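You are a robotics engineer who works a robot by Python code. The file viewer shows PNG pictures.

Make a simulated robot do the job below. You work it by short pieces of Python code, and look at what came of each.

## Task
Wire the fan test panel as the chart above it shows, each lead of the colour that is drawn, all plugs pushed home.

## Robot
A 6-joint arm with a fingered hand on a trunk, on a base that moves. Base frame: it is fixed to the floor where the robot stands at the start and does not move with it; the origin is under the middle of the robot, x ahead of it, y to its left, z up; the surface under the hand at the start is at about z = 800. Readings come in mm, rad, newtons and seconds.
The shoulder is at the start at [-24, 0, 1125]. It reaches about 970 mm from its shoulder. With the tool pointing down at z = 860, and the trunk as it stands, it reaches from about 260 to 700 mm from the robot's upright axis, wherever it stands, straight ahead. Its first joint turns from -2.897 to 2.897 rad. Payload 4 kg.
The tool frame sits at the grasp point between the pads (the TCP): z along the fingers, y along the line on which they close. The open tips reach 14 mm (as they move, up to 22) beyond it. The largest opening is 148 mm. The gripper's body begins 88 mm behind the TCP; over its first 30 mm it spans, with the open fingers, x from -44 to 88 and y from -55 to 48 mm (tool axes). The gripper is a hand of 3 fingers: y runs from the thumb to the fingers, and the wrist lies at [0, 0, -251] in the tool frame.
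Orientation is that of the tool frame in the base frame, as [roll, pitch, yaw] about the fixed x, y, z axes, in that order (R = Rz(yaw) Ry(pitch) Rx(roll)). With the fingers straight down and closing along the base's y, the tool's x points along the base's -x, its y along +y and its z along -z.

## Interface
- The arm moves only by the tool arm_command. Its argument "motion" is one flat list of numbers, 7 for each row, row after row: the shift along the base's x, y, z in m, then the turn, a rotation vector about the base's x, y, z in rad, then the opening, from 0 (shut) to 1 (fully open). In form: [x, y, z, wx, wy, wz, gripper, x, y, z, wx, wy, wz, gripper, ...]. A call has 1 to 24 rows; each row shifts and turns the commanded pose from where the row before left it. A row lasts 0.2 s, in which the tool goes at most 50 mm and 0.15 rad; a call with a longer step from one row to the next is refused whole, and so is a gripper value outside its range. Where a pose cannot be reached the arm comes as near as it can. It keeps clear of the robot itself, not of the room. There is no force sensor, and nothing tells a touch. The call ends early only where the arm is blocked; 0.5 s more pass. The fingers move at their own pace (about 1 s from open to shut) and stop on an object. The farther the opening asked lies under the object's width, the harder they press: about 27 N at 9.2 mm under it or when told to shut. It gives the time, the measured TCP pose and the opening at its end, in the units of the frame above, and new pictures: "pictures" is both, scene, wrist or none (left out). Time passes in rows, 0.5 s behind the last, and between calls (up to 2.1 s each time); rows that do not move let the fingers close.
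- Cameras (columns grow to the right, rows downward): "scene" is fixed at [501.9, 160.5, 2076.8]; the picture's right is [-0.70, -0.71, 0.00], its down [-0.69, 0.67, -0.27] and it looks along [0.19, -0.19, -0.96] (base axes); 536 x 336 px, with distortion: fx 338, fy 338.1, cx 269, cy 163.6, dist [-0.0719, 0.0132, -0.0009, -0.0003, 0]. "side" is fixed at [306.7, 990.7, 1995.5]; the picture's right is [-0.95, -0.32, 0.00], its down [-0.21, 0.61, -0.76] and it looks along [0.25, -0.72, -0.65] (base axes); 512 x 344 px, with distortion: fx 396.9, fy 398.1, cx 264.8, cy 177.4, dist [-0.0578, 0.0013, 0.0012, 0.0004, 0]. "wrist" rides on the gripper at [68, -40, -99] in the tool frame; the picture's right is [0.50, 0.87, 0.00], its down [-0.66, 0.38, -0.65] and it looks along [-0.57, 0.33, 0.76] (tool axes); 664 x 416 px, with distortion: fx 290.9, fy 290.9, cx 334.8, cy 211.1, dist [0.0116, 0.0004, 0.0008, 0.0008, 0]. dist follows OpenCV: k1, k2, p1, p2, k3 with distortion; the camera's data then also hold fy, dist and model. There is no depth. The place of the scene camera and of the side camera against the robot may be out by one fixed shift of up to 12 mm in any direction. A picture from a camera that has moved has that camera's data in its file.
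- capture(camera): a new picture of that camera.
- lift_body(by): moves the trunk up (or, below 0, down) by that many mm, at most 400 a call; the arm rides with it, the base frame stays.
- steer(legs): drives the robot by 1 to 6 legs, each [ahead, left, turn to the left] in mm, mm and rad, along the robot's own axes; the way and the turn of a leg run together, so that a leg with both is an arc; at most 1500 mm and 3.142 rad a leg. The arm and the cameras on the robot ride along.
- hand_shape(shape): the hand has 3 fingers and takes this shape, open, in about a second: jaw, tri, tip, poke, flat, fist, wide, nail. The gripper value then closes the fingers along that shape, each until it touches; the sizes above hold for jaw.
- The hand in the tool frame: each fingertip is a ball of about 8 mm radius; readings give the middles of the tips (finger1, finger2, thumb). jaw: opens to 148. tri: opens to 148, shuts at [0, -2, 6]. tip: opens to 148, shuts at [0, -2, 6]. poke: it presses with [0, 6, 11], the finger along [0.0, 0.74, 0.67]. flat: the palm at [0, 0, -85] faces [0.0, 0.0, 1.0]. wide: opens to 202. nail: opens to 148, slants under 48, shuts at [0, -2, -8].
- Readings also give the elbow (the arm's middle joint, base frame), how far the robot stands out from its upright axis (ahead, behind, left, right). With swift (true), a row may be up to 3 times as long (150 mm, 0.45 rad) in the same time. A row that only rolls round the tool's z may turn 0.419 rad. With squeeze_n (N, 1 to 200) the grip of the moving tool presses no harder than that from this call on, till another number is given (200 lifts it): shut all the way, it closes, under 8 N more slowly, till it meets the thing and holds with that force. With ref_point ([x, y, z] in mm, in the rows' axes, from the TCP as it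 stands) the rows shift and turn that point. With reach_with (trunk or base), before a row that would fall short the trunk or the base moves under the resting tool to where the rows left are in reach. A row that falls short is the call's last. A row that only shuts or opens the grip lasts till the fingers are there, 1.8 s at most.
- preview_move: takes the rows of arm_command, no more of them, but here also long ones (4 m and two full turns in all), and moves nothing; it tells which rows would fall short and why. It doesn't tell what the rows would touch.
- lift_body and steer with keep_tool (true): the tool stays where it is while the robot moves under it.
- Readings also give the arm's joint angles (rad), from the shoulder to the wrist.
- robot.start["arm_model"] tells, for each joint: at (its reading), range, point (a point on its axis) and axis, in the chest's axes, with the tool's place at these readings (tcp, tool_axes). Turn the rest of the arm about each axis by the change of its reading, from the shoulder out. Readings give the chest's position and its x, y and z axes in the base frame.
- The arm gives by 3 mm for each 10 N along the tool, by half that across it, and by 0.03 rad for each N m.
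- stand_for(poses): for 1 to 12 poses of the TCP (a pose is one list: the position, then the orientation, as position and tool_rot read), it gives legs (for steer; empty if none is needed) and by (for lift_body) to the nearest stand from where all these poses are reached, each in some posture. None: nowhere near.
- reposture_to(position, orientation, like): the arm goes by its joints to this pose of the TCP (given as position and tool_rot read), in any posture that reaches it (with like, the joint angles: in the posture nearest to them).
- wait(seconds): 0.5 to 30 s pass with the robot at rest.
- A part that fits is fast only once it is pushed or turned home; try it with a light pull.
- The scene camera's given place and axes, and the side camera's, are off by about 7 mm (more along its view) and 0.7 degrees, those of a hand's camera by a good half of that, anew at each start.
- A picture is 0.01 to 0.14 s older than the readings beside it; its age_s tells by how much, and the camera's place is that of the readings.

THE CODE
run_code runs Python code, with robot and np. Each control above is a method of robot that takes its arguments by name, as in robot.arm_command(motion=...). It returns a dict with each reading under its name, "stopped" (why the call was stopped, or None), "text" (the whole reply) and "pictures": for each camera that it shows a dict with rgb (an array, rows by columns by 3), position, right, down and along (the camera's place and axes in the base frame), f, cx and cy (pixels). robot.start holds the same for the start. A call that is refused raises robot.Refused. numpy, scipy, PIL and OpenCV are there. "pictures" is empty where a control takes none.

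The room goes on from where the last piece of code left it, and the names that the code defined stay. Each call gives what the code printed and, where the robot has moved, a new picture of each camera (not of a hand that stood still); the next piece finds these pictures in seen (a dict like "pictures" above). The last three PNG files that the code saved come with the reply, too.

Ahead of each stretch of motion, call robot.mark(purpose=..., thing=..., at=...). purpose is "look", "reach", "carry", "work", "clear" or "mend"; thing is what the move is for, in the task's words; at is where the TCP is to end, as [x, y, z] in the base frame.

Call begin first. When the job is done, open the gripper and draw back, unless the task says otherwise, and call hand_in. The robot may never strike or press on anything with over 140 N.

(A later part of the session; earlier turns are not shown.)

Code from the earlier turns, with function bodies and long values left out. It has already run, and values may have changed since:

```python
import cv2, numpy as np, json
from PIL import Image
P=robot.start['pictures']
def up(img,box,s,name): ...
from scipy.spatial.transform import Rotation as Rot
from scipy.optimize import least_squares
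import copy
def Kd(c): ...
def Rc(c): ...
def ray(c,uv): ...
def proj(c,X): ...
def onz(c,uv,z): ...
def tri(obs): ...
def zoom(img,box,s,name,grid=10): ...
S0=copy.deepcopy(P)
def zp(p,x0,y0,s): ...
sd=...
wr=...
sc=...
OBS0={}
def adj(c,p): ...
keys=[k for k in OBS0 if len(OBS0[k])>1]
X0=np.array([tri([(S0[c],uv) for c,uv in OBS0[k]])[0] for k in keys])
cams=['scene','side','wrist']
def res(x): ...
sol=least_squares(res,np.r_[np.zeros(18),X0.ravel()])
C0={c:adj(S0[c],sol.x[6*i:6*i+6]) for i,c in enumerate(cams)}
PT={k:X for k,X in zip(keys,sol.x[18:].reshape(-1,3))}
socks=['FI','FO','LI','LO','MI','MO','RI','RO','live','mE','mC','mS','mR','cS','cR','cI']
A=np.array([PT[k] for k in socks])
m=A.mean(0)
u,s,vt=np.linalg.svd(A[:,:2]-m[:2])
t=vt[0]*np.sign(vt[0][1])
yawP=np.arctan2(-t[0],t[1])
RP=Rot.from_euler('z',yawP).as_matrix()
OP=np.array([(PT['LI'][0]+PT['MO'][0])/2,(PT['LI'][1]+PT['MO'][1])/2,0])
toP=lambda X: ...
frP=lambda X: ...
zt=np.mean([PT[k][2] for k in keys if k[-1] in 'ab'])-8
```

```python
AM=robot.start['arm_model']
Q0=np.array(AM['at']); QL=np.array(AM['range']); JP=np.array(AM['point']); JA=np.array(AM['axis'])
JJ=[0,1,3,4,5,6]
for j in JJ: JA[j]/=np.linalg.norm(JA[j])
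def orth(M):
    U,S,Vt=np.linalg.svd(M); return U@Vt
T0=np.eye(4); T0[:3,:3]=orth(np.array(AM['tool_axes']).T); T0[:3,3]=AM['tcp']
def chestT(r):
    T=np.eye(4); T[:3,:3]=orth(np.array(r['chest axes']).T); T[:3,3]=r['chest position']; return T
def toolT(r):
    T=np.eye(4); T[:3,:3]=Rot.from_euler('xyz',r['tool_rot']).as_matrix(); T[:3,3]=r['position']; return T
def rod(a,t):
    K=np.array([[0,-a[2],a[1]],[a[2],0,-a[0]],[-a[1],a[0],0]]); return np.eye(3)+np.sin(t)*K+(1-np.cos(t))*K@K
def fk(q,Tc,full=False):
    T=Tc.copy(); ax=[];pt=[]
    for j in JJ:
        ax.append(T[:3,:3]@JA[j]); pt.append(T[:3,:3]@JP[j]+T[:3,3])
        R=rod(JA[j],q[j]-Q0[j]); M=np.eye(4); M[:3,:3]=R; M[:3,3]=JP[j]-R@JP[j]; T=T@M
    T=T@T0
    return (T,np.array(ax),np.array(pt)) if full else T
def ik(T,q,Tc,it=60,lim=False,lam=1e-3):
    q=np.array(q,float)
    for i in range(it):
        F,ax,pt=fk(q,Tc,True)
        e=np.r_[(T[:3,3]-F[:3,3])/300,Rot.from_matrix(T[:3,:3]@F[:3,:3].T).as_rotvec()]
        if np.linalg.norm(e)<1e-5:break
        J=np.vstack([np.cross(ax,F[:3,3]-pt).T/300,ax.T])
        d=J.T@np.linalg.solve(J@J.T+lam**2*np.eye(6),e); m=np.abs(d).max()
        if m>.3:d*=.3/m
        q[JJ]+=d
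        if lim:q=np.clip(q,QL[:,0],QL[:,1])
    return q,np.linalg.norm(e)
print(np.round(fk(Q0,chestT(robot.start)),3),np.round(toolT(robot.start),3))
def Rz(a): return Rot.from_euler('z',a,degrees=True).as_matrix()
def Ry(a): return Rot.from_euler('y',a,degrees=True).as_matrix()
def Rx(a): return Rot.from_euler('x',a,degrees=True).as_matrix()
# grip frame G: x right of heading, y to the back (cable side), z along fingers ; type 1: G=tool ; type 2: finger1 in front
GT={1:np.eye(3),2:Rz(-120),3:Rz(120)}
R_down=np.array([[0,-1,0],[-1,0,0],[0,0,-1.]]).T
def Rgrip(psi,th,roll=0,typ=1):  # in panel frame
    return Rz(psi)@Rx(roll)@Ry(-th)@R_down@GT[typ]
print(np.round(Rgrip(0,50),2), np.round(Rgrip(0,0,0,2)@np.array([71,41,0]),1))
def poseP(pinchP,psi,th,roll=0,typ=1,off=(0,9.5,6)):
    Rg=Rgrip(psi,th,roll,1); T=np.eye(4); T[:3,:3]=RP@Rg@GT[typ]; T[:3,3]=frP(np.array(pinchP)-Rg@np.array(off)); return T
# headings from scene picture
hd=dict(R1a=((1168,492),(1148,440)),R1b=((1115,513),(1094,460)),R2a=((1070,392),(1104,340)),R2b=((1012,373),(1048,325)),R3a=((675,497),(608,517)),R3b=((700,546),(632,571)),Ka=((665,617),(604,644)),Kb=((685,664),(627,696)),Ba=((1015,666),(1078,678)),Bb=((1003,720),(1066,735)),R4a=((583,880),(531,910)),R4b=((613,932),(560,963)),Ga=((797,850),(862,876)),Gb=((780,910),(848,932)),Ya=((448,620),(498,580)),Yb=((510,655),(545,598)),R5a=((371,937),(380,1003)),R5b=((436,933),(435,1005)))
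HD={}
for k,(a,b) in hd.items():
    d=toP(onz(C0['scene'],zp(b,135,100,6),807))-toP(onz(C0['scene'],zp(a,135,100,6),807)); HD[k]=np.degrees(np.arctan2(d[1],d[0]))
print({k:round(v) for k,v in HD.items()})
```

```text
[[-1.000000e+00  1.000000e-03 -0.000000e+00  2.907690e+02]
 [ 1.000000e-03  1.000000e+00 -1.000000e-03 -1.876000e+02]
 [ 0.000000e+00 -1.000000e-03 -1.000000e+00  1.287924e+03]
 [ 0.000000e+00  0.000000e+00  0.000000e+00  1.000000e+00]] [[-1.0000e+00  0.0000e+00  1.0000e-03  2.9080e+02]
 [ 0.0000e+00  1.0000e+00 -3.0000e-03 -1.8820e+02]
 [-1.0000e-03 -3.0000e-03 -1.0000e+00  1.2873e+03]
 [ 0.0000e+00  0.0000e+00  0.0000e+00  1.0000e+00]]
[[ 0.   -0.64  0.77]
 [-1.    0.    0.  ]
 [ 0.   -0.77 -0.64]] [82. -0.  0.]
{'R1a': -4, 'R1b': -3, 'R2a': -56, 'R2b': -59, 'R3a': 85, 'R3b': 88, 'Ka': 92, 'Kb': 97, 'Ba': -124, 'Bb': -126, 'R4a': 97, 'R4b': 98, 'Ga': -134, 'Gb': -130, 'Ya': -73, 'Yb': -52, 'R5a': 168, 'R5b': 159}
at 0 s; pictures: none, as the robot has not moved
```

```python
def chest_at(XP,YP,hdP,dz=0):
    Tc=chestT(robot.start); B=np.eye(4); B[:3,:3]=RP@Rz(hdP); B[:3,3]=frP([XP,YP,0])+[0,0,dz]; return B@Tc
def wrap(a): return (a+np.pi)%(2*np.pi)-np.pi
def allik(T,Tc):
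    W=np.linalg.inv(Tc)@T@np.array([0,0,-251,1.]); q=Q0.copy(); q[0]=-np.arctan2(W[1],W[0]-30); q[1]=.6;q[3]=1.5
    out=[]
    for q5 in (1.2,-1.2,0):
        q[4]=q5;q[5]=1.0;q[6]=0
        s,e=ik(T,q,Tc)
        if e<1e-3:
            s=wrap(s); s2=s.copy(); s2[4]=wrap(s[4]+np.pi); s2[5]=-s[5]; s2[6]=wrap(s[6]+np.pi)
            s2,e2=ik(T,s2,Tc)
            return sorted([s,s2],key=lambda s:-s[5])
    return []
def show(T,Tc):
    return ' | '.join(('ok ' if np.all((s>=QL[:,0]-1e-6)&(s<=QL[:,1]+1e-6)) else 'XX ')+str(np.round(np.degrees(s[JJ])).astype(int)) for s in allik(T,Tc))
SK=dict(live=(263,867),earth=(215,867),neut=(167,867),mE=(77,867),mC=(29,867),mS=(-19,867),mR=(-67,867),cS=(-163,867),cR=(-211,867),cI=(-259,867),FI=(250,1027),FO=(201,1027),LI=(100,1027),LO=(51,1027),MI=(-52,1027),MO=(-100,1027),RI=(-202,1027),RO=(-250,1027))
for st in [(-680,-60,0,0),(-760,-60,0,-150)]:
    Tc=chest_at(*st); print(st)
    for typ in (1,2):
        for k in ['live','mE','mS','mR','cS','cI','FI','LO','MI','RO']:
            print(typ,k,show(poseP([-24,*SK[k]],0,45,0,typ),Tc))
        for k in ['R1a','R2a','R3b','Ka','Ba','Ga','R4a','Ya','R5a']:
            print(typ,k,show(poseP(toP(PT[k]),HD[k],45,0,typ),Tc))
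```

```text
(-680, -60, 0, 0)
1 live ok [-32  52  79 -89  25 -70] | ok [-32  52  79  91 -25 110]
1 mE ok [ -15   43   98 -138   18  -31] | ok [-15  43  98  42 -18 149]
1 mS XX [  -5   42  102 -167   17   -9] | ok [ -5  42 102  13 -17 171]
1 mR XX [  1  42 103 178  17   2] | XX [   1   42  103   -2  -17 -178]
1 cS ok [ 11  43 100 148  17  24] | ok [  11   43  100  -32  -17 -156]
1 cI ok [ 21  46  94 120  19  45] | ok [  21   46   94  -60  -19 -135]
1 FI ok [ -32   37   80  -61   29 -102] | ok [-32  37  80 119 -29  78]
1 LO ok [ -13   26   99  -72   11 -101] | ok [-13  26  99 108 -11  79]
1 MI ok [  -1   24  102  -25    2 -154] | ok [ -1  24 102 155  -2  25]
1 RO ok [21 29 94 69 18 99] | ok [  21   29   94 -111  -18  -81]
1 R1a ok [ 29  47 109 141  32  19] | ok [  29   47  109  -39  -32 -161]
1 R2a ok [  8  54  87 -93  31 -48] | ok [  8  54  87  87 -31 132]
1 R3b ok [ 9 64 62 52 65 52] | ok [   9   64   62 -128  -65 -128]
1 Ka ok [ 6 60 72 54 62 46] | ok [   6   60   72 -126  -62 -134]
1 Ba ok [ -2  56  82 -38  70 -29] | ok [ -2  56  82 142 -70 151]
1 Ga ok [-18  56  82 -22  77 -14] | ok [-18  56  82 158 -77 166]
1 R4a ok [ -4  49 102  67  50  29] | ok [  -4   49  102 -113  -50 -151]
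1 Ya ok [-30  84  21 -48  85 -65] | ok [-30  84  20 132 -85 115]
1 R5a ok [-24  82  23  23 105  35] | ok [ -24   82   23 -157 -105 -145]
2 live ok [-32  52  79 -89  25 170] | ok [-32  52  79  91 -25 -10]
2 mE ok [ -15   43   98 -138   18 -151] | ok [-15  43  98  42 -18  29]
2 mS XX [  -5   42  102 -167   17 -129] | ok [ -5  42 102  13 -17  51]
2 mR XX [   1   42  103  178   17 -118] | ok [  1  42 103  -2 -17  62]
2 cS ok [ 11  43 100 148  17 -96] | ok [ 11  43 100 -32 -17  83]
2 cI ok [ 21  46  94 120  19 -75] | ok [ 21  46  94 -60 -19 105]
2 FI ok [-32  37  80 -61  29 138] | ok [-32  37  80 119 -29 -42]
2 LO ok [-13  26  99 -72  11 139] | ok [-13  26  99 108 -11 -41]
2 MI ok [ -1  24 102 -25   2  86] | ok [ -1  24 102 155  -2 -95]
2 RO ok [ 21  29  94  69  18 -21] | ok [  21   29   94 -111  -18  159]
2 R1a ok [  29   47  109  141   32 -101] | ok [ 29  47 109 -38 -32  79]
2 R2a ok [   8   54   87  -93   31 -168] | ok [  8  54  87  87 -31  12]
2 R3b ok [  9  64  62  52  65 -68] | ok [   9   64   62 -128  -65  112]
2 Ka ok [  6  60  72  54  62 -74] | ok [   6   60   72 -126  -62  106]
2 Ba ok [  -2   56   82  -38   70 -149] | ok [ -2  56  82 142 -70  31]
2 Ga XX [ -18  123  -58  -38  144 -171] | XX [ -18  123  -58  142 -144    9]
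2 R4a ok [ -4  49 102  67  50 -91] | ok [  -4   49  102 -113  -50   89]
2 Ya XX [-30  84  20 -48  85 175] | ok [-30  84  20 132 -85  -5]
2 R5a ok [-24  82  23  23 104 -85] | ok [ -24   82   23 -157 -105   95]
(-760, -60, 0, -150)
1 live ok [ -30   50   55  -44   34 -122] | ok [-30  50  55 136 -34  58]
1 mE ok [ -14   38   78  -42   16 -131] | ok [-14  38  78 138 -16  49]
1 mS ok [  -4   35   82  -19   10 -159] | ok [ -4  35  82 161 -10  21]
1 mR XX [  1  35  83   3  10 176] | XX [   1   35   83 -177  -10   -4]
1 cS ok [ 10  37  80  37  14 138] | ok [  10   37   80 -143  -14  -42]
1 cI ok [ 19  40  73  46  21 124] | ok [  19   40   73 -134  -21  -56]
1 FI ok [ -29   45   39  -30   52 -141] | ok [-29  45  39 150 -52  38]
1 LO ok [ -11   29   67  -17   33 -159] | ok [-11  29  67 163 -34  21]
1 MI XX [  -1   26   70   -1   31 -178] | XX [ -1  26  70 179 -31   2]
1 RO ok [ 19  33  61  25  39 148] | ok [  19   33   60 -155  -39  -32]
1 R1a ok [25 35 98 98 17 68] | ok [  26   35   98  -82  -17 -112]
1 R2a ok [  7  48  68 -57  39 -90] | ok [  7  48  68 123 -39  90]
1 R3b ok [ 8 72 19 46 89 80] | ok [   8   72   18 -134  -89 -100]
1 Ka ok [ 6 59 46 46 80 69] | ok [   6   59   46 -134  -80 -111]
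1 Ba ok [ -2  51  61 -35  90 -44] | ok [ -2  51  61 145 -90 136]
1 Ga ok [-16  51  63 -23 100 -25] | ok [ -16   51   63  157 -100  155]
1 R4a ok [-4 39 87 52 63 55] | ok [  -4   39   87 -128  -63 -125]
1 Ya 
1 R5a 
2 live ok [-30  50  55 -44  34 118] | ok [-30  50  55 136 -34 -62]
2 mE ok [-14  38  78 -42  16 109] | ok [-14  38  78 138 -16 -71]
2 mS ok [ -4  35  82 -19  10  81] | ok [ -4  35  82 161 -10 -99]
2 mR ok [ 1 35 83  3 10 56] | XX [   1   35   83 -177  -10 -124]
2 cS ok [10 37 80 37 14 18] | ok [  10   37   80 -143  -14 -162]
2 cI ok [19 40 73 46 21  4] | XX [  19   40   73 -134  -21 -176]
2 FI ok [-29  45  39 -30  52  99] | ok [-30  45  39 150 -52 -82]
2 LO ok [-11  29  67 -17  33  81] | ok [-11  29  67 163 -34 -99]
2 MI ok [-1 26 70 -1 31 62] | XX [  -1   26   70  179  -31 -118]
2 RO ok [19 33 61 25 39 28] | ok [  19   33   60 -155  -39 -152]
2 R1a ok [ 25  35  98  98  17 -52] | ok [ 26  35  98 -82 -17 128]
2 R2a ok [  7  48  68 -57  39 150] | ok [  7  48  68 123 -39 -30]
2 R3b ok [  8  72  19  46  89 -40] | ok [   8   72   18 -134  -89  140]
2 Ka ok [  6  59  46  46  80 -51] | ok [   6   59   46 -134  -80  129]
2 Ba ok [  -2   51   61  -35   90 -164] | ok [ -2  51  61 145 -90  16]
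2 Ga ok [ -16   51   63  -23  100 -145] | ok [ -16   51   63  157 -100   35]
2 R4a ok [ -4  39  87  52  63 -65] | ok [  -4   39   87 -128  -63  115]
2 Ya 
2 R5a
at 0 s; pictures: none, as the robot has not moved
```

```python
goal=frP([-690,20,0])[:2]; phi=yawP
V=np.array([[np.sin(phi)/phi,-(1-np.cos(phi))/phi],[(1-np.cos(phi))/phi,np.sin(phi)/phi]])
al=np.linalg.solve(V,goal); print(goal,al)
tcp_end=np.r_[goal,0]+RP@np.array([290,-188,1287])
robot.mark(purpose='reach',thing='red lead in front of the capacitor',at=[float(v) for v in tcp_end])
r=robot.steer(legs=[[float(al[0]),float(al[1]),float(phi)]]); print(r['text'])
LOG=[r]
print(toP([*r['robot x, y, heading'][:2],0]))
```

```text
[161.00773448 306.29311741] [ 99.31013234 333.76956272]
t: 3.5
position: [355.8, 18.8, 1288.0]
tool_rot: [3.14, 0.0, 2.754]
grip_width: 147.8
shape: jaw
fingertips: [[71.4, 40.8, 5.6], [-71.0, 40.7, 6.0], [0.4, -81.7, 5.6]]
joint angles: [0.628, -0.157, 0.0, 1.62, 0.077, 1.571, -2.194]
elbow: [168.3, 314.0, 1500.4]
trunk travel left (down, up): [-275.0, 42.0]
robot x, y, heading: [161.4, 304.6, -0.388]
stands out: [373.0, 278.0, 331.0, 279.0]
chest position: [107.8, 324.0, 1130.2]
chest axes: [[0.918, -0.374, -0.132], [0.3774, 0.926, 0.0007], [0.1219, -0.0505, 0.9913]]
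[-688.99414036   18.58269087    0.        ]
at 4 s; pictures: scene, wrist, side
```

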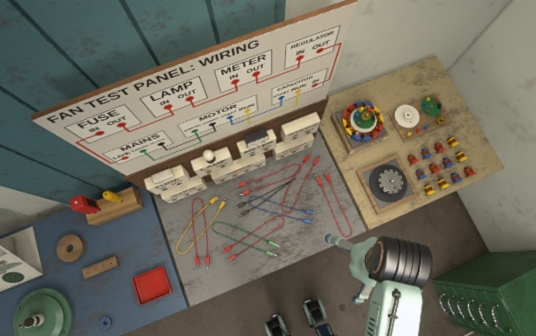

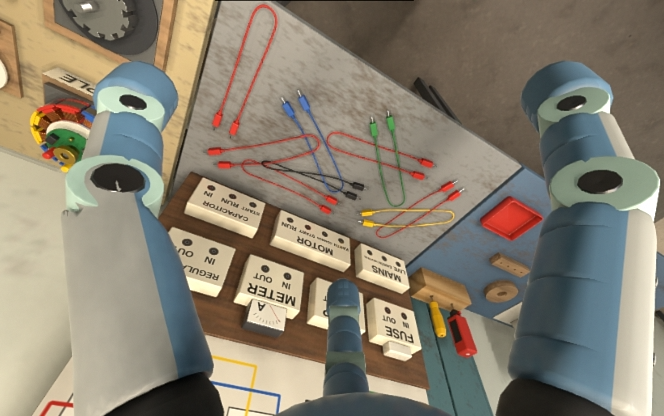

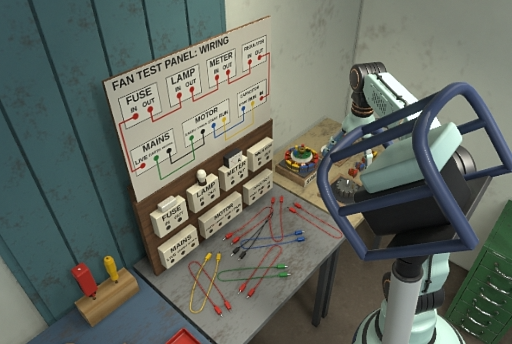

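```python
WP=[]  # wrist pictures with readings
def keep(r,pic=None,tag=''):
    pic=pic or robot.capture(camera='wrist')['pictures']['wrist']
    WP.append(dict(cam=pic,r={k:v for k,v in r.items() if k!='pictures'},tag=tag)); return len(WP)-1
keep(robot.start,S0['wrist'],'start'); keep(r,seen['wrist'],'stand')
robot.mark(purpose='reach',thing='red lead in front of the capacitor',at=[356.,19.,1088.])
r=robot.lift_body(by=-200); print(r['text']); LOG.append(r)
print(toP(r['chest position']),toP(r['position']))
```

```text
t: 6.5
position: [357.6, 20.4, 1088.7]
tool_rot: [3.14, -0.002, 2.754]
grip_width: 147.8
shape: jaw
fingertips: [[71.4, 40.8, 5.6], [-71.0, 40.7, 6.0], [0.4, -81.7, 5.6]]
joint angles: [0.712, -0.223, 0.0, 1.606, 0.147, 1.587, -2.267]
elbow: [190.6, 324.5, 1293.9]
trunk travel left (down, up): [-75.0, 242.0]
robot x, y, heading: [161.5, 304.9, -0.388]
stands out: [373.0, 317.0, 332.0, 278.0]
chest position: [105.4, 324.9, 932.0]
chest axes: [[0.9022, -0.3678, -0.2254], [0.3775, 0.926, 0.0], [0.2087, -0.0851, 0.9743]]
[-748.50802671   16.09525612  932.        ] [-399.56434201 -169.81707512 1088.7       ]
at 7 s; pictures: scene, wrist, side
```

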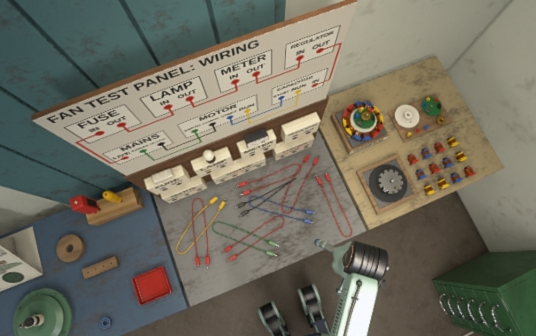

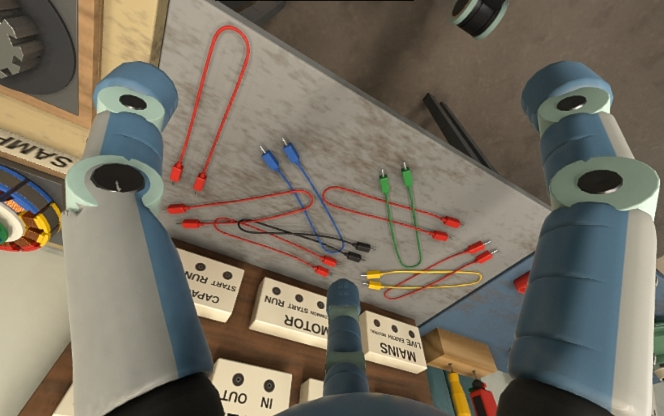

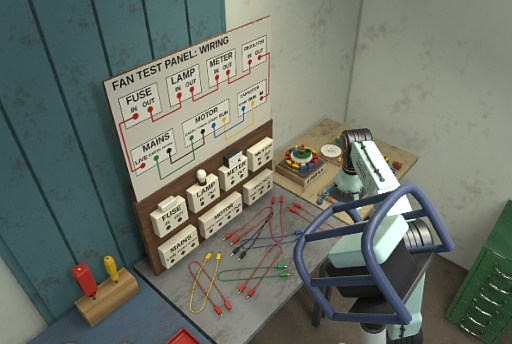

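```python
keep(r,seen['wrist'],'low')
im=seen['wrist']['rgb']
zoom(im,(160,120,340,300),7,'a.png')
zoom(im,(330,150,510,330),7,'b.png')
zoom(WP[1]['cam']['rgb'],(170,160,440,370),5,'c.png')
```

```text
at 7 s; pictures: a.png, b.png, c.png
```

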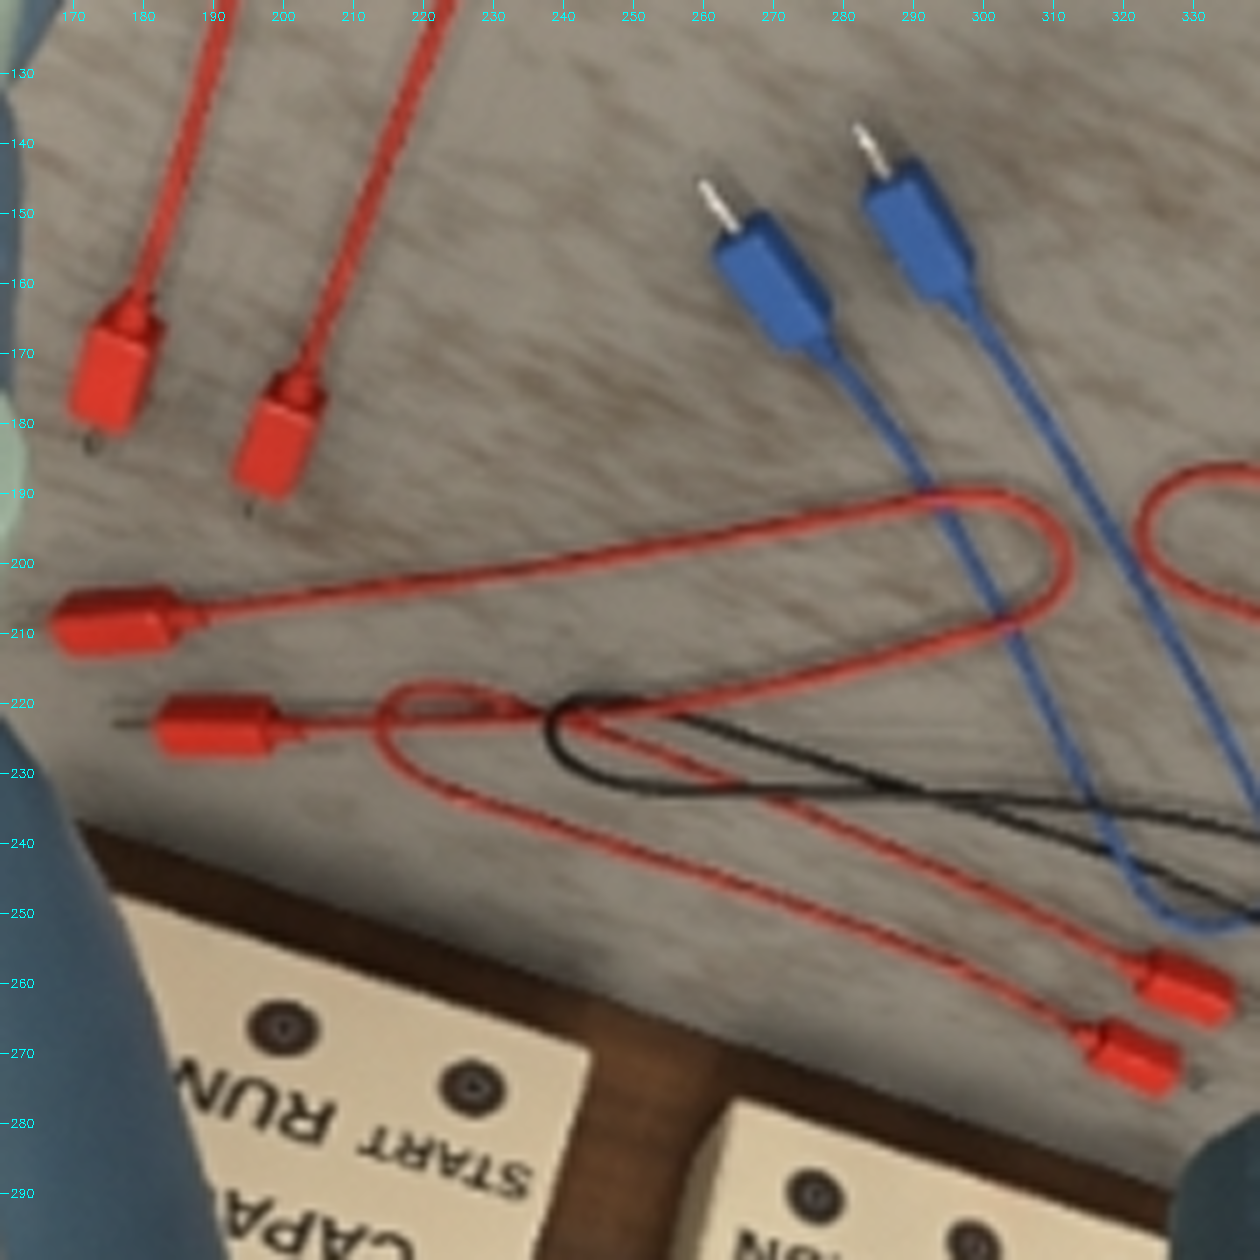

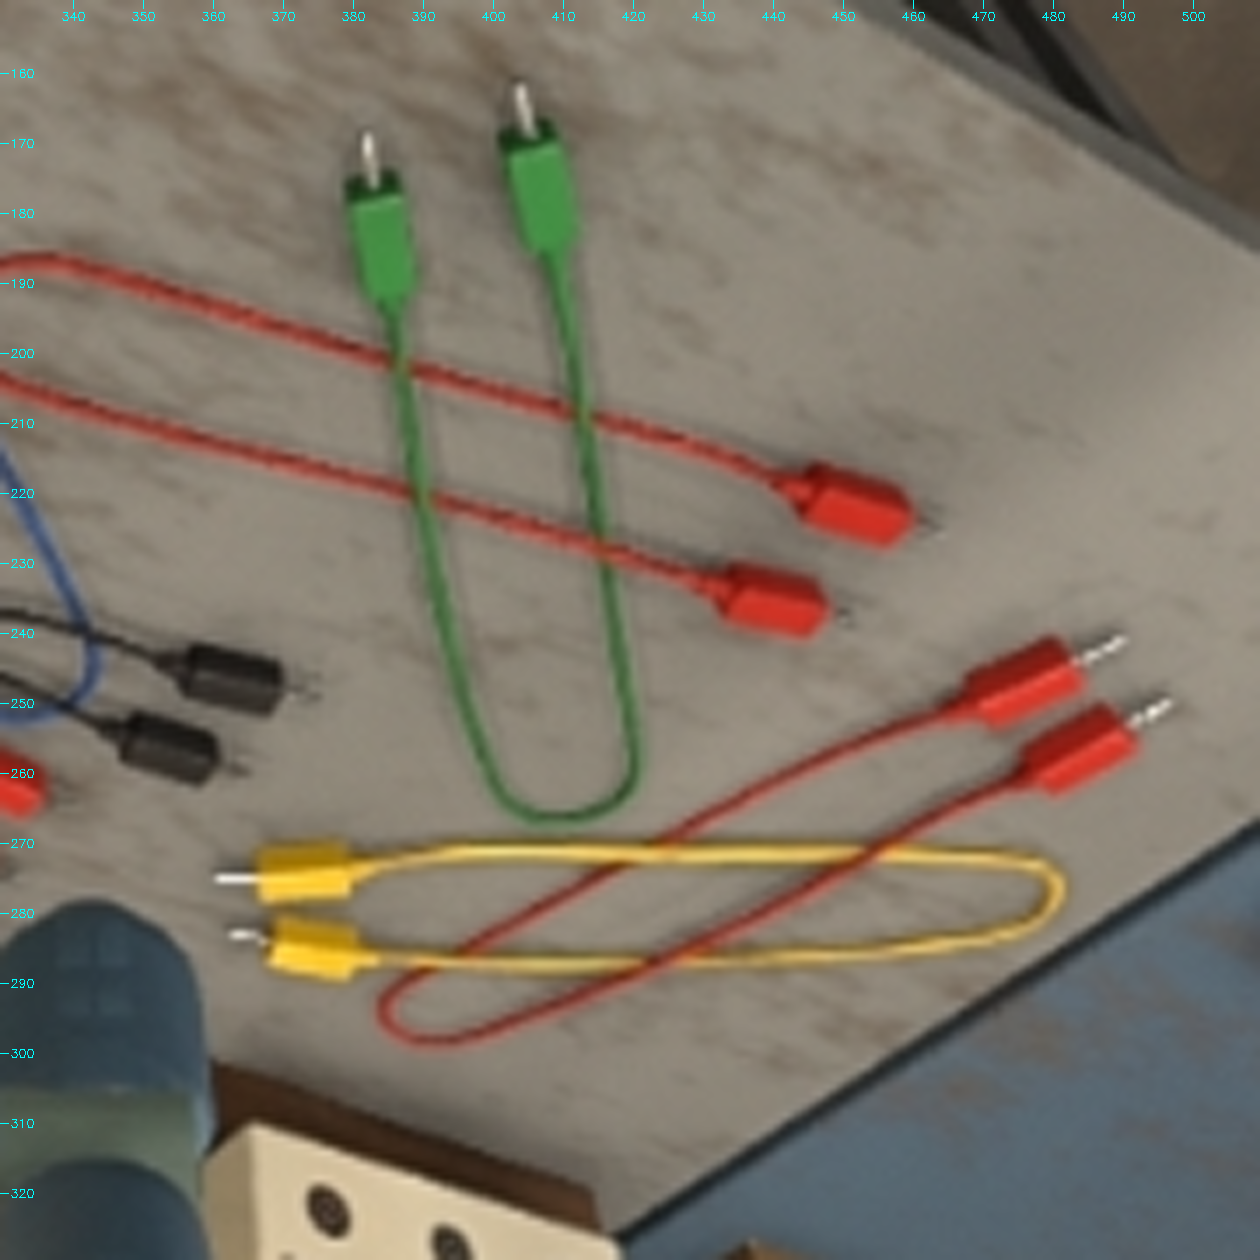

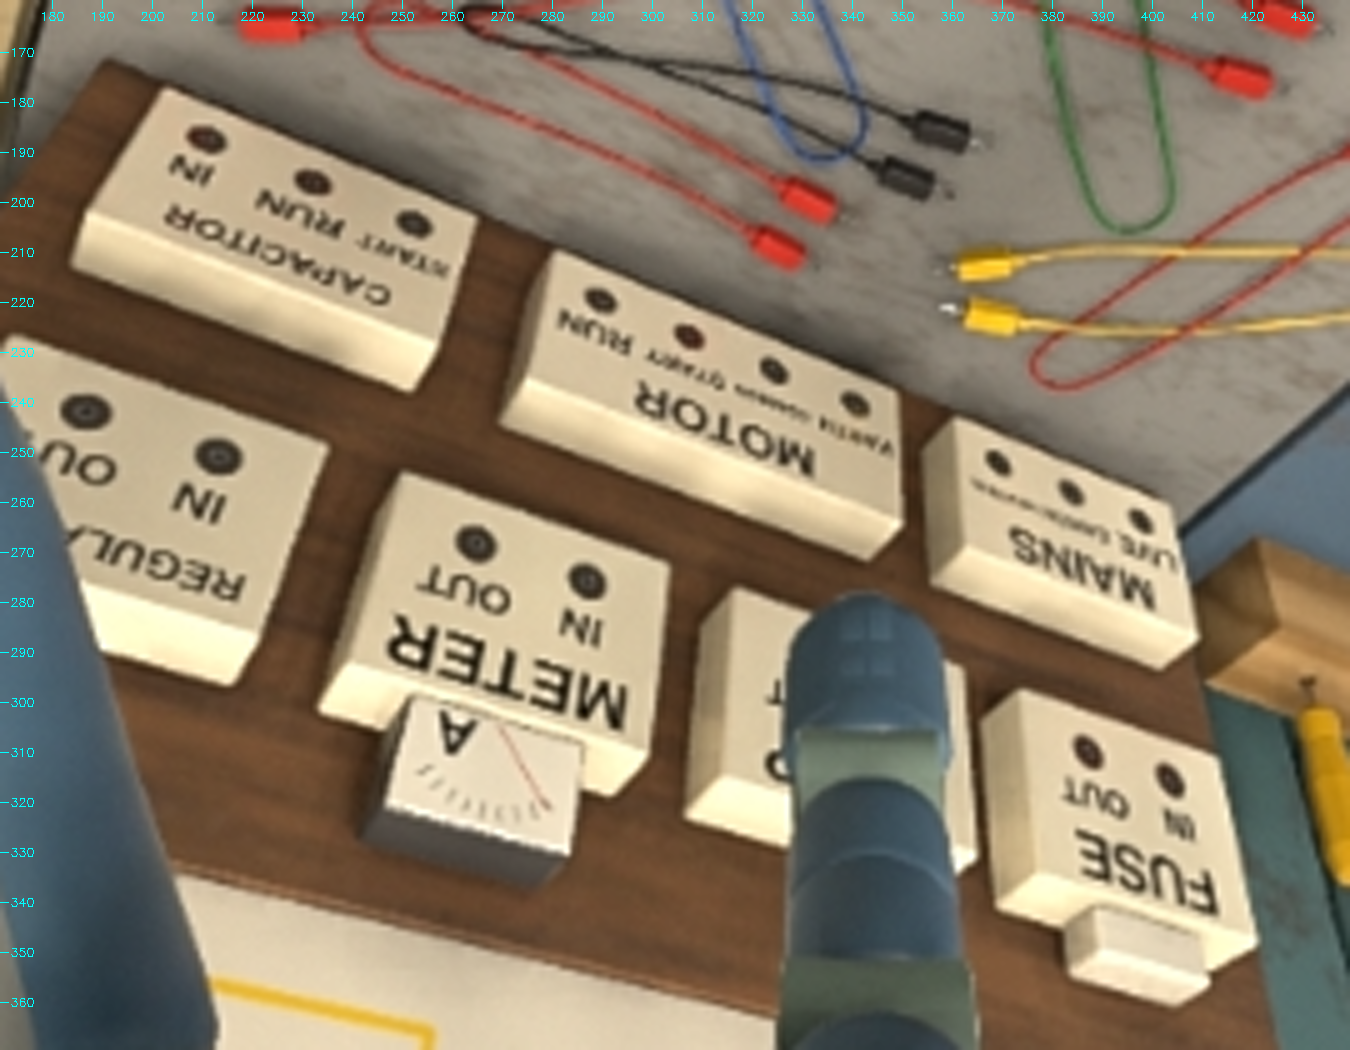

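```python
from scipy.interpolate import CubicSpline, PchipInterpolator
from scipy.spatial.transform import Slerp
cur=r
ZT=799.5
INS={}  # inserted plugs
def hand_spheres(rr=20):
    S=[]
    for a in (30,150,270):
        d=np.array([np.cos(np.radians(a)),np.sin(np.radians(a)),0])
        for s in np.linspace(0,1,7):
            S.append((*(d*(rr+(39-rr)*s)+[0,0,6-91*s]),8+2.5*min(1,3*s)))
        for z in (-95,-115): S.append((*(d*36+[0,0,z]),14))
    for z in (-120,-150,-190): S.append((0,0,z,38))
    S.append((0,0,-251,60)); S.append((72,-42,-108,20)); S.append((50,-29,-130,15))
    return np.array(S)
def boxd(p,lo,hi):
    d=np.maximum(np.array(lo)-p,p-np.array(hi)); return np.linalg.norm(np.maximum(d,0),axis=1)+np.minimum(d.max(1),0)
def clear(T,rr=20,skip=None):
    S=hand_spheres(rr); p=toP(S[:,:3]@T[:3,:3].T+T[:3,3]); R=S[:,3]
    out={'table':p[:,2]-ZT-R,'low':boxd(p,[0,-290,843],[50,292,922])-R,'up':boxd(p,[0,-290,1002],[50,292,1135])-R,'board':boxd(p,[36,-310,700],[70,310,1700])-R,'right':boxd(p,[-330,-700,700],[60,-400,920])-R}
    for k in INS:
        if k!=skip: out[k]=boxd(p,[-40,SK[k][0]-8,SK[k][1]-8],[0,SK[k][0]+8,SK[k][1]+8])-R
    return {k:(round(float(v.min()),1),int(v.argmin())) for k,v in out.items()}
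def minclear(Ts,rrs,skip=None):
    best={}
    for i,(T,rr) in enumerate(zip(Ts,rrs)):
        for k,(v,j) in clear(T,rr,skip).items():
            if k not in best or v<best[k][0]:best[k]=(v,j,i)
    return {k:v for k,v in best.items() if v[0]<40}
def rows_from(Ts,gs,Tstart):
    rows=[];Tp=Tstart
    for T,g in zip(Ts,gs):
        rows.append([*((T[:3,3]-Tp[:3,3])/1000),*Rot.from_matrix(T[:3,:3]@Tp[:3,:3].T).as_rotvec(),float(np.clip(g,0,1))]);Tp=T
    return np.array(rows)
def resample(Td,gd,vmax=45,wmax=.135,qd=None,qmax=.3,ease=True):
    P_=np.array([T[:3,3] for T in Td]); Rr=Rot.from_matrix([T[:3,:3] for T in Td])
    ds=np.maximum(np.linalg.norm(np.diff(P_,axis=0),axis=1)/vmax,(Rr[1:]*Rr[:-1].inv()).magnitude()/wmax)
    if qd is not None: ds=np.maximum(ds,np.abs(np.diff(qd,axis=0)).max(1)/qmax)
    s=np.r_[0,np.cumsum(ds+1e-9)]; L=s[-1]
    if ease and L>2.2:
        n=int(np.ceil(L+.9)); w=np.ones(n); w[0]=.6; w[-1]=.5
    else:
        n=max(1,int(np.ceil(L))); w=np.ones(n)
    ss=np.minimum(np.cumsum(w)/w.sum()*L,L); sl=Slerp(s,Rr); out=[]
    for x in ss:
        T=np.eye(4);T[:3,:3]=sl(x).as_matrix();T[:3,3]=[np.interp(x,s,P_[:,i]) for i in range(3)];out.append(T)
    return out,np.interp(ss,s,gd)
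def bez(pts,u):
    pts=np.array(pts,float)
    while len(pts)>1: pts=(1-u)*pts[:-1]+u*pts[1:]
    return pts[0]
def qnow(): return np.array(cur['joint angles'],float)
def model_corr():
    return np.linalg.inv(fk(qnow(),chestT(cur)))@toolT(cur)
def pick_sol(T,qref,sign=None):
    ss=[s for s in allik(T,chestT(cur)) if np.all((s>=QL[:,0]-1e-6)&(s<=QL[:,1]+1e-6)) and (sign is None or s[5]*sign>0)]
    return min(ss,key=lambda s:np.abs(s-qref).sum())
def jpath(Ta,qa,Tb,qb,ctrlP=(),u0=0,u1=1,N=60):
    """TCP on a Bezier curve; wrist joints go evenly from qa to qb between u0 and u1"""
    Tc=chestT(cur); pts=[Ta[:3,3]]+[frP(c) for c in ctrlP]+[Tb[:3,3]]
    Td=[];qd=[];q=qa.copy()
    Ea=Rot.from_matrix(fk(qa,Tc)[:3,:3].T@Ta[:3,:3]).as_rotvec()
    for u in np.linspace(0,1,N):
        v=np.clip((u-u0)/(u1-u0),0,1); v=.5*v+.5*(3*v*v-2*v**3)
        p=bez(pts,u); q[4:]=qa[4:]+(qb[4:]-qa[4:])*v
        for it in range(20):
            F,ax,pt=fk(q,Tc,True); e=p-F[:3,3]
            if np.linalg.norm(e)<.01:break
            J=np.cross(ax[:3],F[:3,3]-pt[:3]).T; q[[0,1,3]]+=np.clip(J.T@np.linalg.solve(J@J.T+25*np.eye(3),e),-.2,.2)
        F=F.copy();F[:3,:3]=F[:3,:3]@Rot.from_rotvec(Ea*(1-u)).as_matrix(); Td.append(F);qd.append(q.copy())
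    Td[-1]=Tb
    return Td,np.array(qd)
def cpath(Ta,Tb,ctrlP=(),u0=0,u1=1,N=40):
    pts=[Ta[:3,3]]+[frP(c) for c in ctrlP]+[Tb[:3,3]]; rv=Rot.from_matrix(Tb[:3,:3]@Ta[:3,:3].T).as_rotvec(); Td=[]
    for u in np.linspace(0,1,N):
        v=np.clip((u-u0)/(u1-u0),0,1); T=np.eye(4);T[:3,:3]=Rot.from_rotvec(rv*v).as_matrix()@Ta[:3,:3];T[:3,3]=bez(pts,u);Td.append(T)
    return Td
def track(Ts,q=None):
    q=qnow() if q is None else q; out=[]
    for T in Ts:
        q,e=ik(T,q,chestT(cur),lam=.01); out.append(q.copy())
    return np.array(out)
def report(Ts,gs,skip=None,prev=True):
    qs=track(Ts); print(len(Ts),'rows; q end',np.round(np.degrees(qs[-1][JJ])),'max step',np.round(np.degrees(np.abs(np.diff(np.vstack([qnow(),qs]),axis=0)).max(0)[JJ])),'margin',np.round(np.degrees(np.minimum(qs-QL[:,0],QL[:,1]-qs).min(0)[JJ])))
    print('clear',minclear(Ts,[max(16,8+74*g) for g in gs],skip))
    if prev:
        rows=rows_from(Ts,gs,toolT(cur))[:24]; print(robot.preview_move(motion=rows.ravel().tolist())['text'])
def run(Ts,gs,pic='wrist',tag='',**kw):
    global cur
    rows=rows_from(Ts,gs,toolT(cur))
    for i in range(0,len(rows),24):
        cur=robot.arm_command(motion=rows[i:i+24].ravel().tolist(),**kw); LOG.append(cur)
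        if cur['stopped']: print('STOPPED',cur['stopped'],cur['text']);break
    T=toolT(cur); e=(T[:3,3]-Ts[-1][:3,3])@RP
    print('t',cur['t'],'TCP_P',np.round(toP(T[:3,3]),1),'err',np.round(e,1),np.round(np.degrees(Rot.from_matrix(T[:3,:3]@Ts[-1][:3,:3].T).as_rotvec()@RP),2),'q',np.round(np.degrees(qnow()[JJ])),'w',cur['grip_width'],cur['fingertips'])
    if pic: return keep(cur,tag=tag)
def L(v): return [float(x) for x in v]
print(np.round(model_corr(),3))
pR=toP(PT['R2b']); Tg=poseP(pR,-59,48,0,1); print(show(Tg,chestT(cur)),clear(Tg))
Th=poseP(pR+[-45,40,85],-59,48,0,1); qb=pick_sol(Th,qnow(),1)
Td,qd=jpath(toolT(cur),qnow(),Th,qb,[(-200,-170,1030)])
Ts,gs=resample(Td,np.interp(np.linspace(0,1,len(Td)),[0,.7,1],[1,.2,.2]),qd=qd); report(Ts,gs)
print(show(poseP([-24,*SK['cI']],0,48,0,1),chestT(cur)))
```

```text
[[ 1.000e+00  0.000e+00  0.000e+00 -1.089e+00]
 [-0.000e+00  1.000e+00  1.000e-03  4.030e-01]
 [-0.000e+00 -1.000e-03  1.000e+00  1.600e-01]
 [ 0.000e+00  0.000e+00  0.000e+00  1.000e+00]]
ok [ 11  35  77 -61  37 -86] | ok [ 11  35  77 119 -37  94] {'table': (-1.0, 0), 'low': (13.4, 19), 'up': (64.1, 30), 'board': (41.3, 9), 'right': (119.9, 18)}
10 rows; q end [  8.  21.  87. -58.  41. -89.] max step [7. 5. 2. 9. 7. 6.] margin [128.  74.  57. 106.  26.  44.]
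clear {}
every row is in reach
fingertips at the last pose, as now bent (base frame): [[568.0, -136.0, 867.0], [708.0, -114.0, 868.0], [650.0, -206.0, 959.0]]
ok [ 30  28  82  66  29 101] | ok [  30   28   82 -114  -29  -79]
at 7 s; pictures: scene, wrist, side
```

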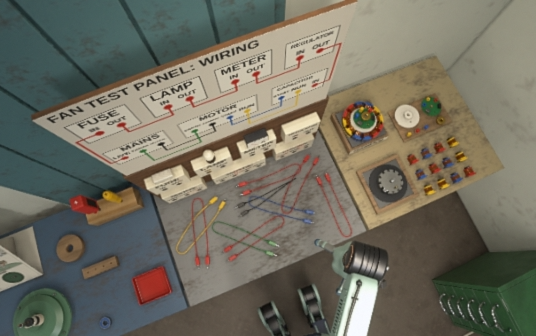

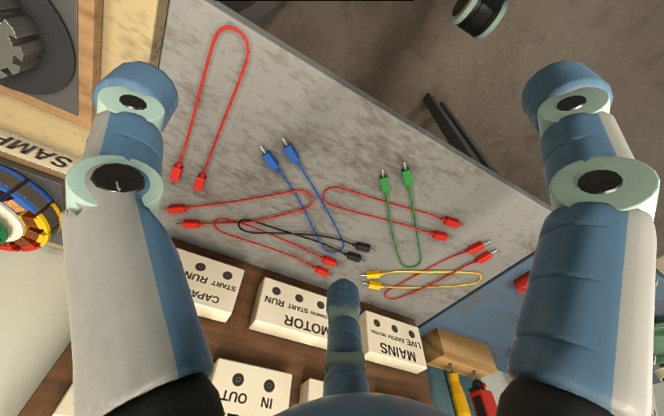

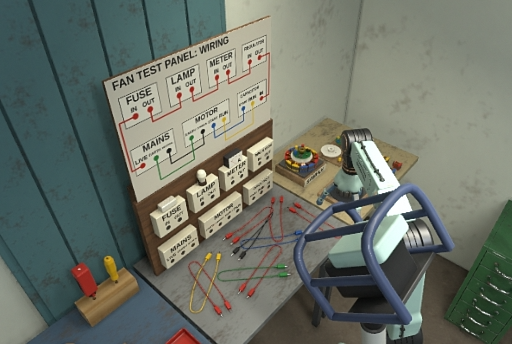

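```python
robot.mark(purpose='reach',thing='red lead, plug for CAPACITOR IN',at=L(Tg[:3,3]))
i=run(Ts,gs,tag='hoverR2b'); print(cur['text'])
zoom(WP[i]['cam']['rgb'],(0,0,664,416),2.2,'a.png',20)
```

```text
t 9.1 TCP_P [ -74.3 -216.4  903.6] err [-2.3  0.4  0.6] [-0.07  0.02  0.12] q [  8.  21.  87. -58.  41. -89.] w 27.5 [[12.7, 7.1, 3.4], [-11.2, 7.3, 2.7], [0.0, -18.8, 4.3]]
t: 9.1
position: [640.8, -146.2, 903.6]
tool_rot: [-2.303, -0.001, -2.988]
grip_width: 27.5
shape: jaw
fingertips: [[12.7, 7.1, 3.4], [-11.2, 7.3, 2.7], [0.0, -18.8, 4.3]]
joint angles: [0.147, 0.361, 0.0, 1.524, -1.009, 0.716, -1.557]
elbow: [346.0, 202.4, 1212.7]
joints allow a turn about the tool's z of: [4.538, -1.396]
trunk travel left (down, up): [-75.0, 242.0]
robot x, y, heading: [161.6, 304.9, -0.388]
stands out: [647.0, 317.0, 332.0, 260.0]
chest position: [105.4, 324.9, 931.9]
chest axes: [[0.9022, -0.3678, -0.2253], [0.3775, 0.926, 0.0], [0.2087, -0.085, 0.9743]]
at 9 s; pictures: scene, wrist, side, a.png
```

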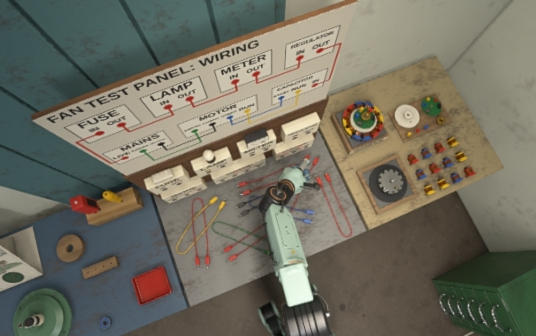

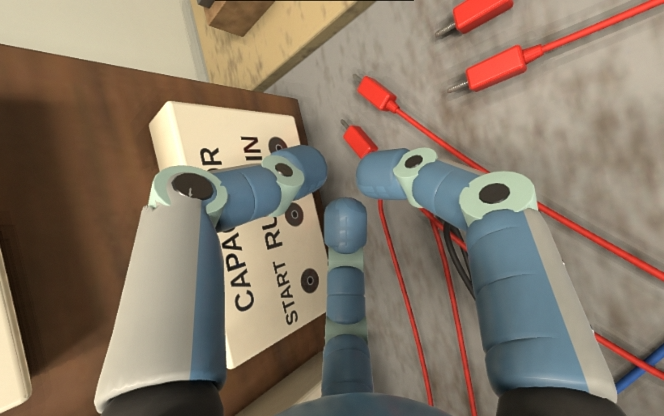

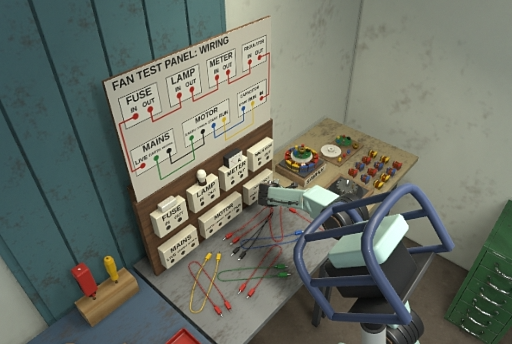

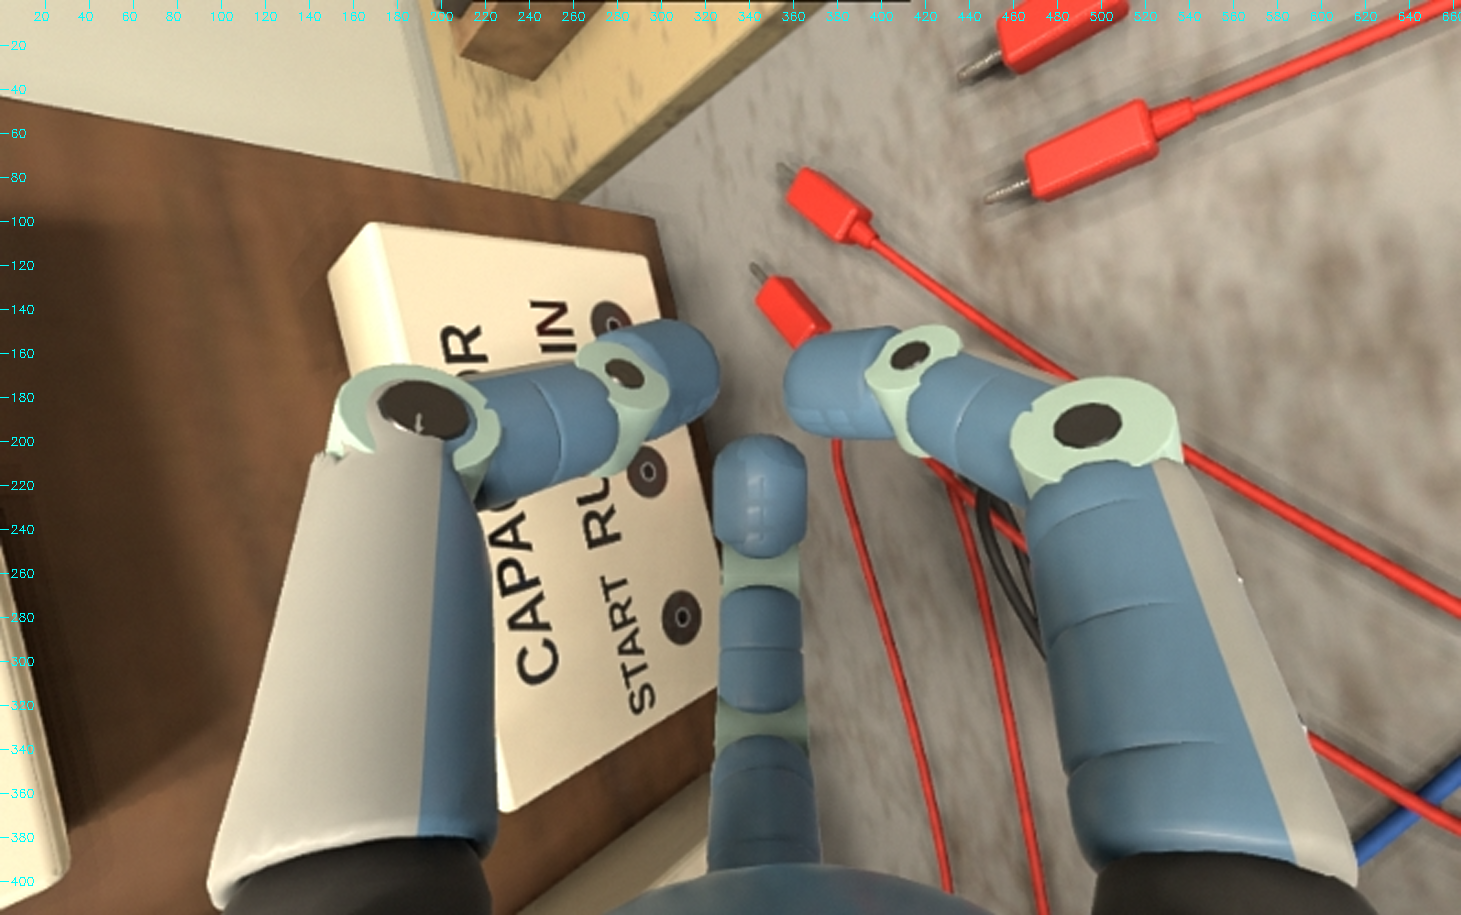

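```python
def camtool(w):
    T=toolT(w['r']); c=dict(w['cam']); c['position']=(np.array(c['position'])-T[:3,3])@T[:3,:3]
    for k in ('right','down','along'): c[k]=np.array(c[k])@T[:3,:3]
    return c
for w in WP:
    c=camtool(w); print(w['tag'],np.round(c['position'],2),np.round(c['right'],4),np.round(c['along'],4),w['cam']['age_s'])
def drawtips(w,c,s=1,box=None,name='a.png'):
    x0,y0,x1,y1=box
    im=cv2.resize(w['cam']['rgb'][y0:y1,x0:x1],None,fx=s,fy=s,interpolation=cv2.INTER_CUBIC)
    for p in w['r']['fingertips']:
        p=np.array(p);v=p-c['position'];v/=np.linalg.norm(v);a=np.cross(v,[0,0,1.]);a/=np.linalg.norm(a);b=np.cross(v,a)
        pts=[p+8*(np.cos(t)*a+np.sin(t)*b) for t in np.linspace(0,2*np.pi,40)]
        uv=(proj(c,pts)-[x0,y0]+.5)*s; cv2.polylines(im,[uv.astype(np.int32)],True,(255,255,0),1)
    Image.fromarray(im).save(name)
drawtips(WP[3],camtool(WP[3]),7,(260,110,440,280),'a.png')
drawtips(WP[2],camtool(WP[2]),2.4,(40,30,664,340),'b.png')
zoom(WP[3]['cam']['rgb'],(330,0,560,170),6,'c.png')
```

```text
start [  69.18  -37.89 -100.67] [ 0.5005  0.8658 -0.0018] [-0.565   0.3282  0.7569] 0.032
stand [ 68.67 -37.49 -99.56] [0.4997 0.8663 0.0024] [-0.5664  0.3248  0.7575] 0.035
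low [ 70.06 -39.06 -98.72] [0.4995 0.8663 0.002 ] [-0.5666  0.325   0.7572] 0.028
hoverR2b [ 66.74 -39.36 -99.87] [ 0.5013  0.8652 -0.001 ] [-0.5645  0.3278  0.7575] 0.026
at 9 s; pictures: a.png, b.png, c.png
```

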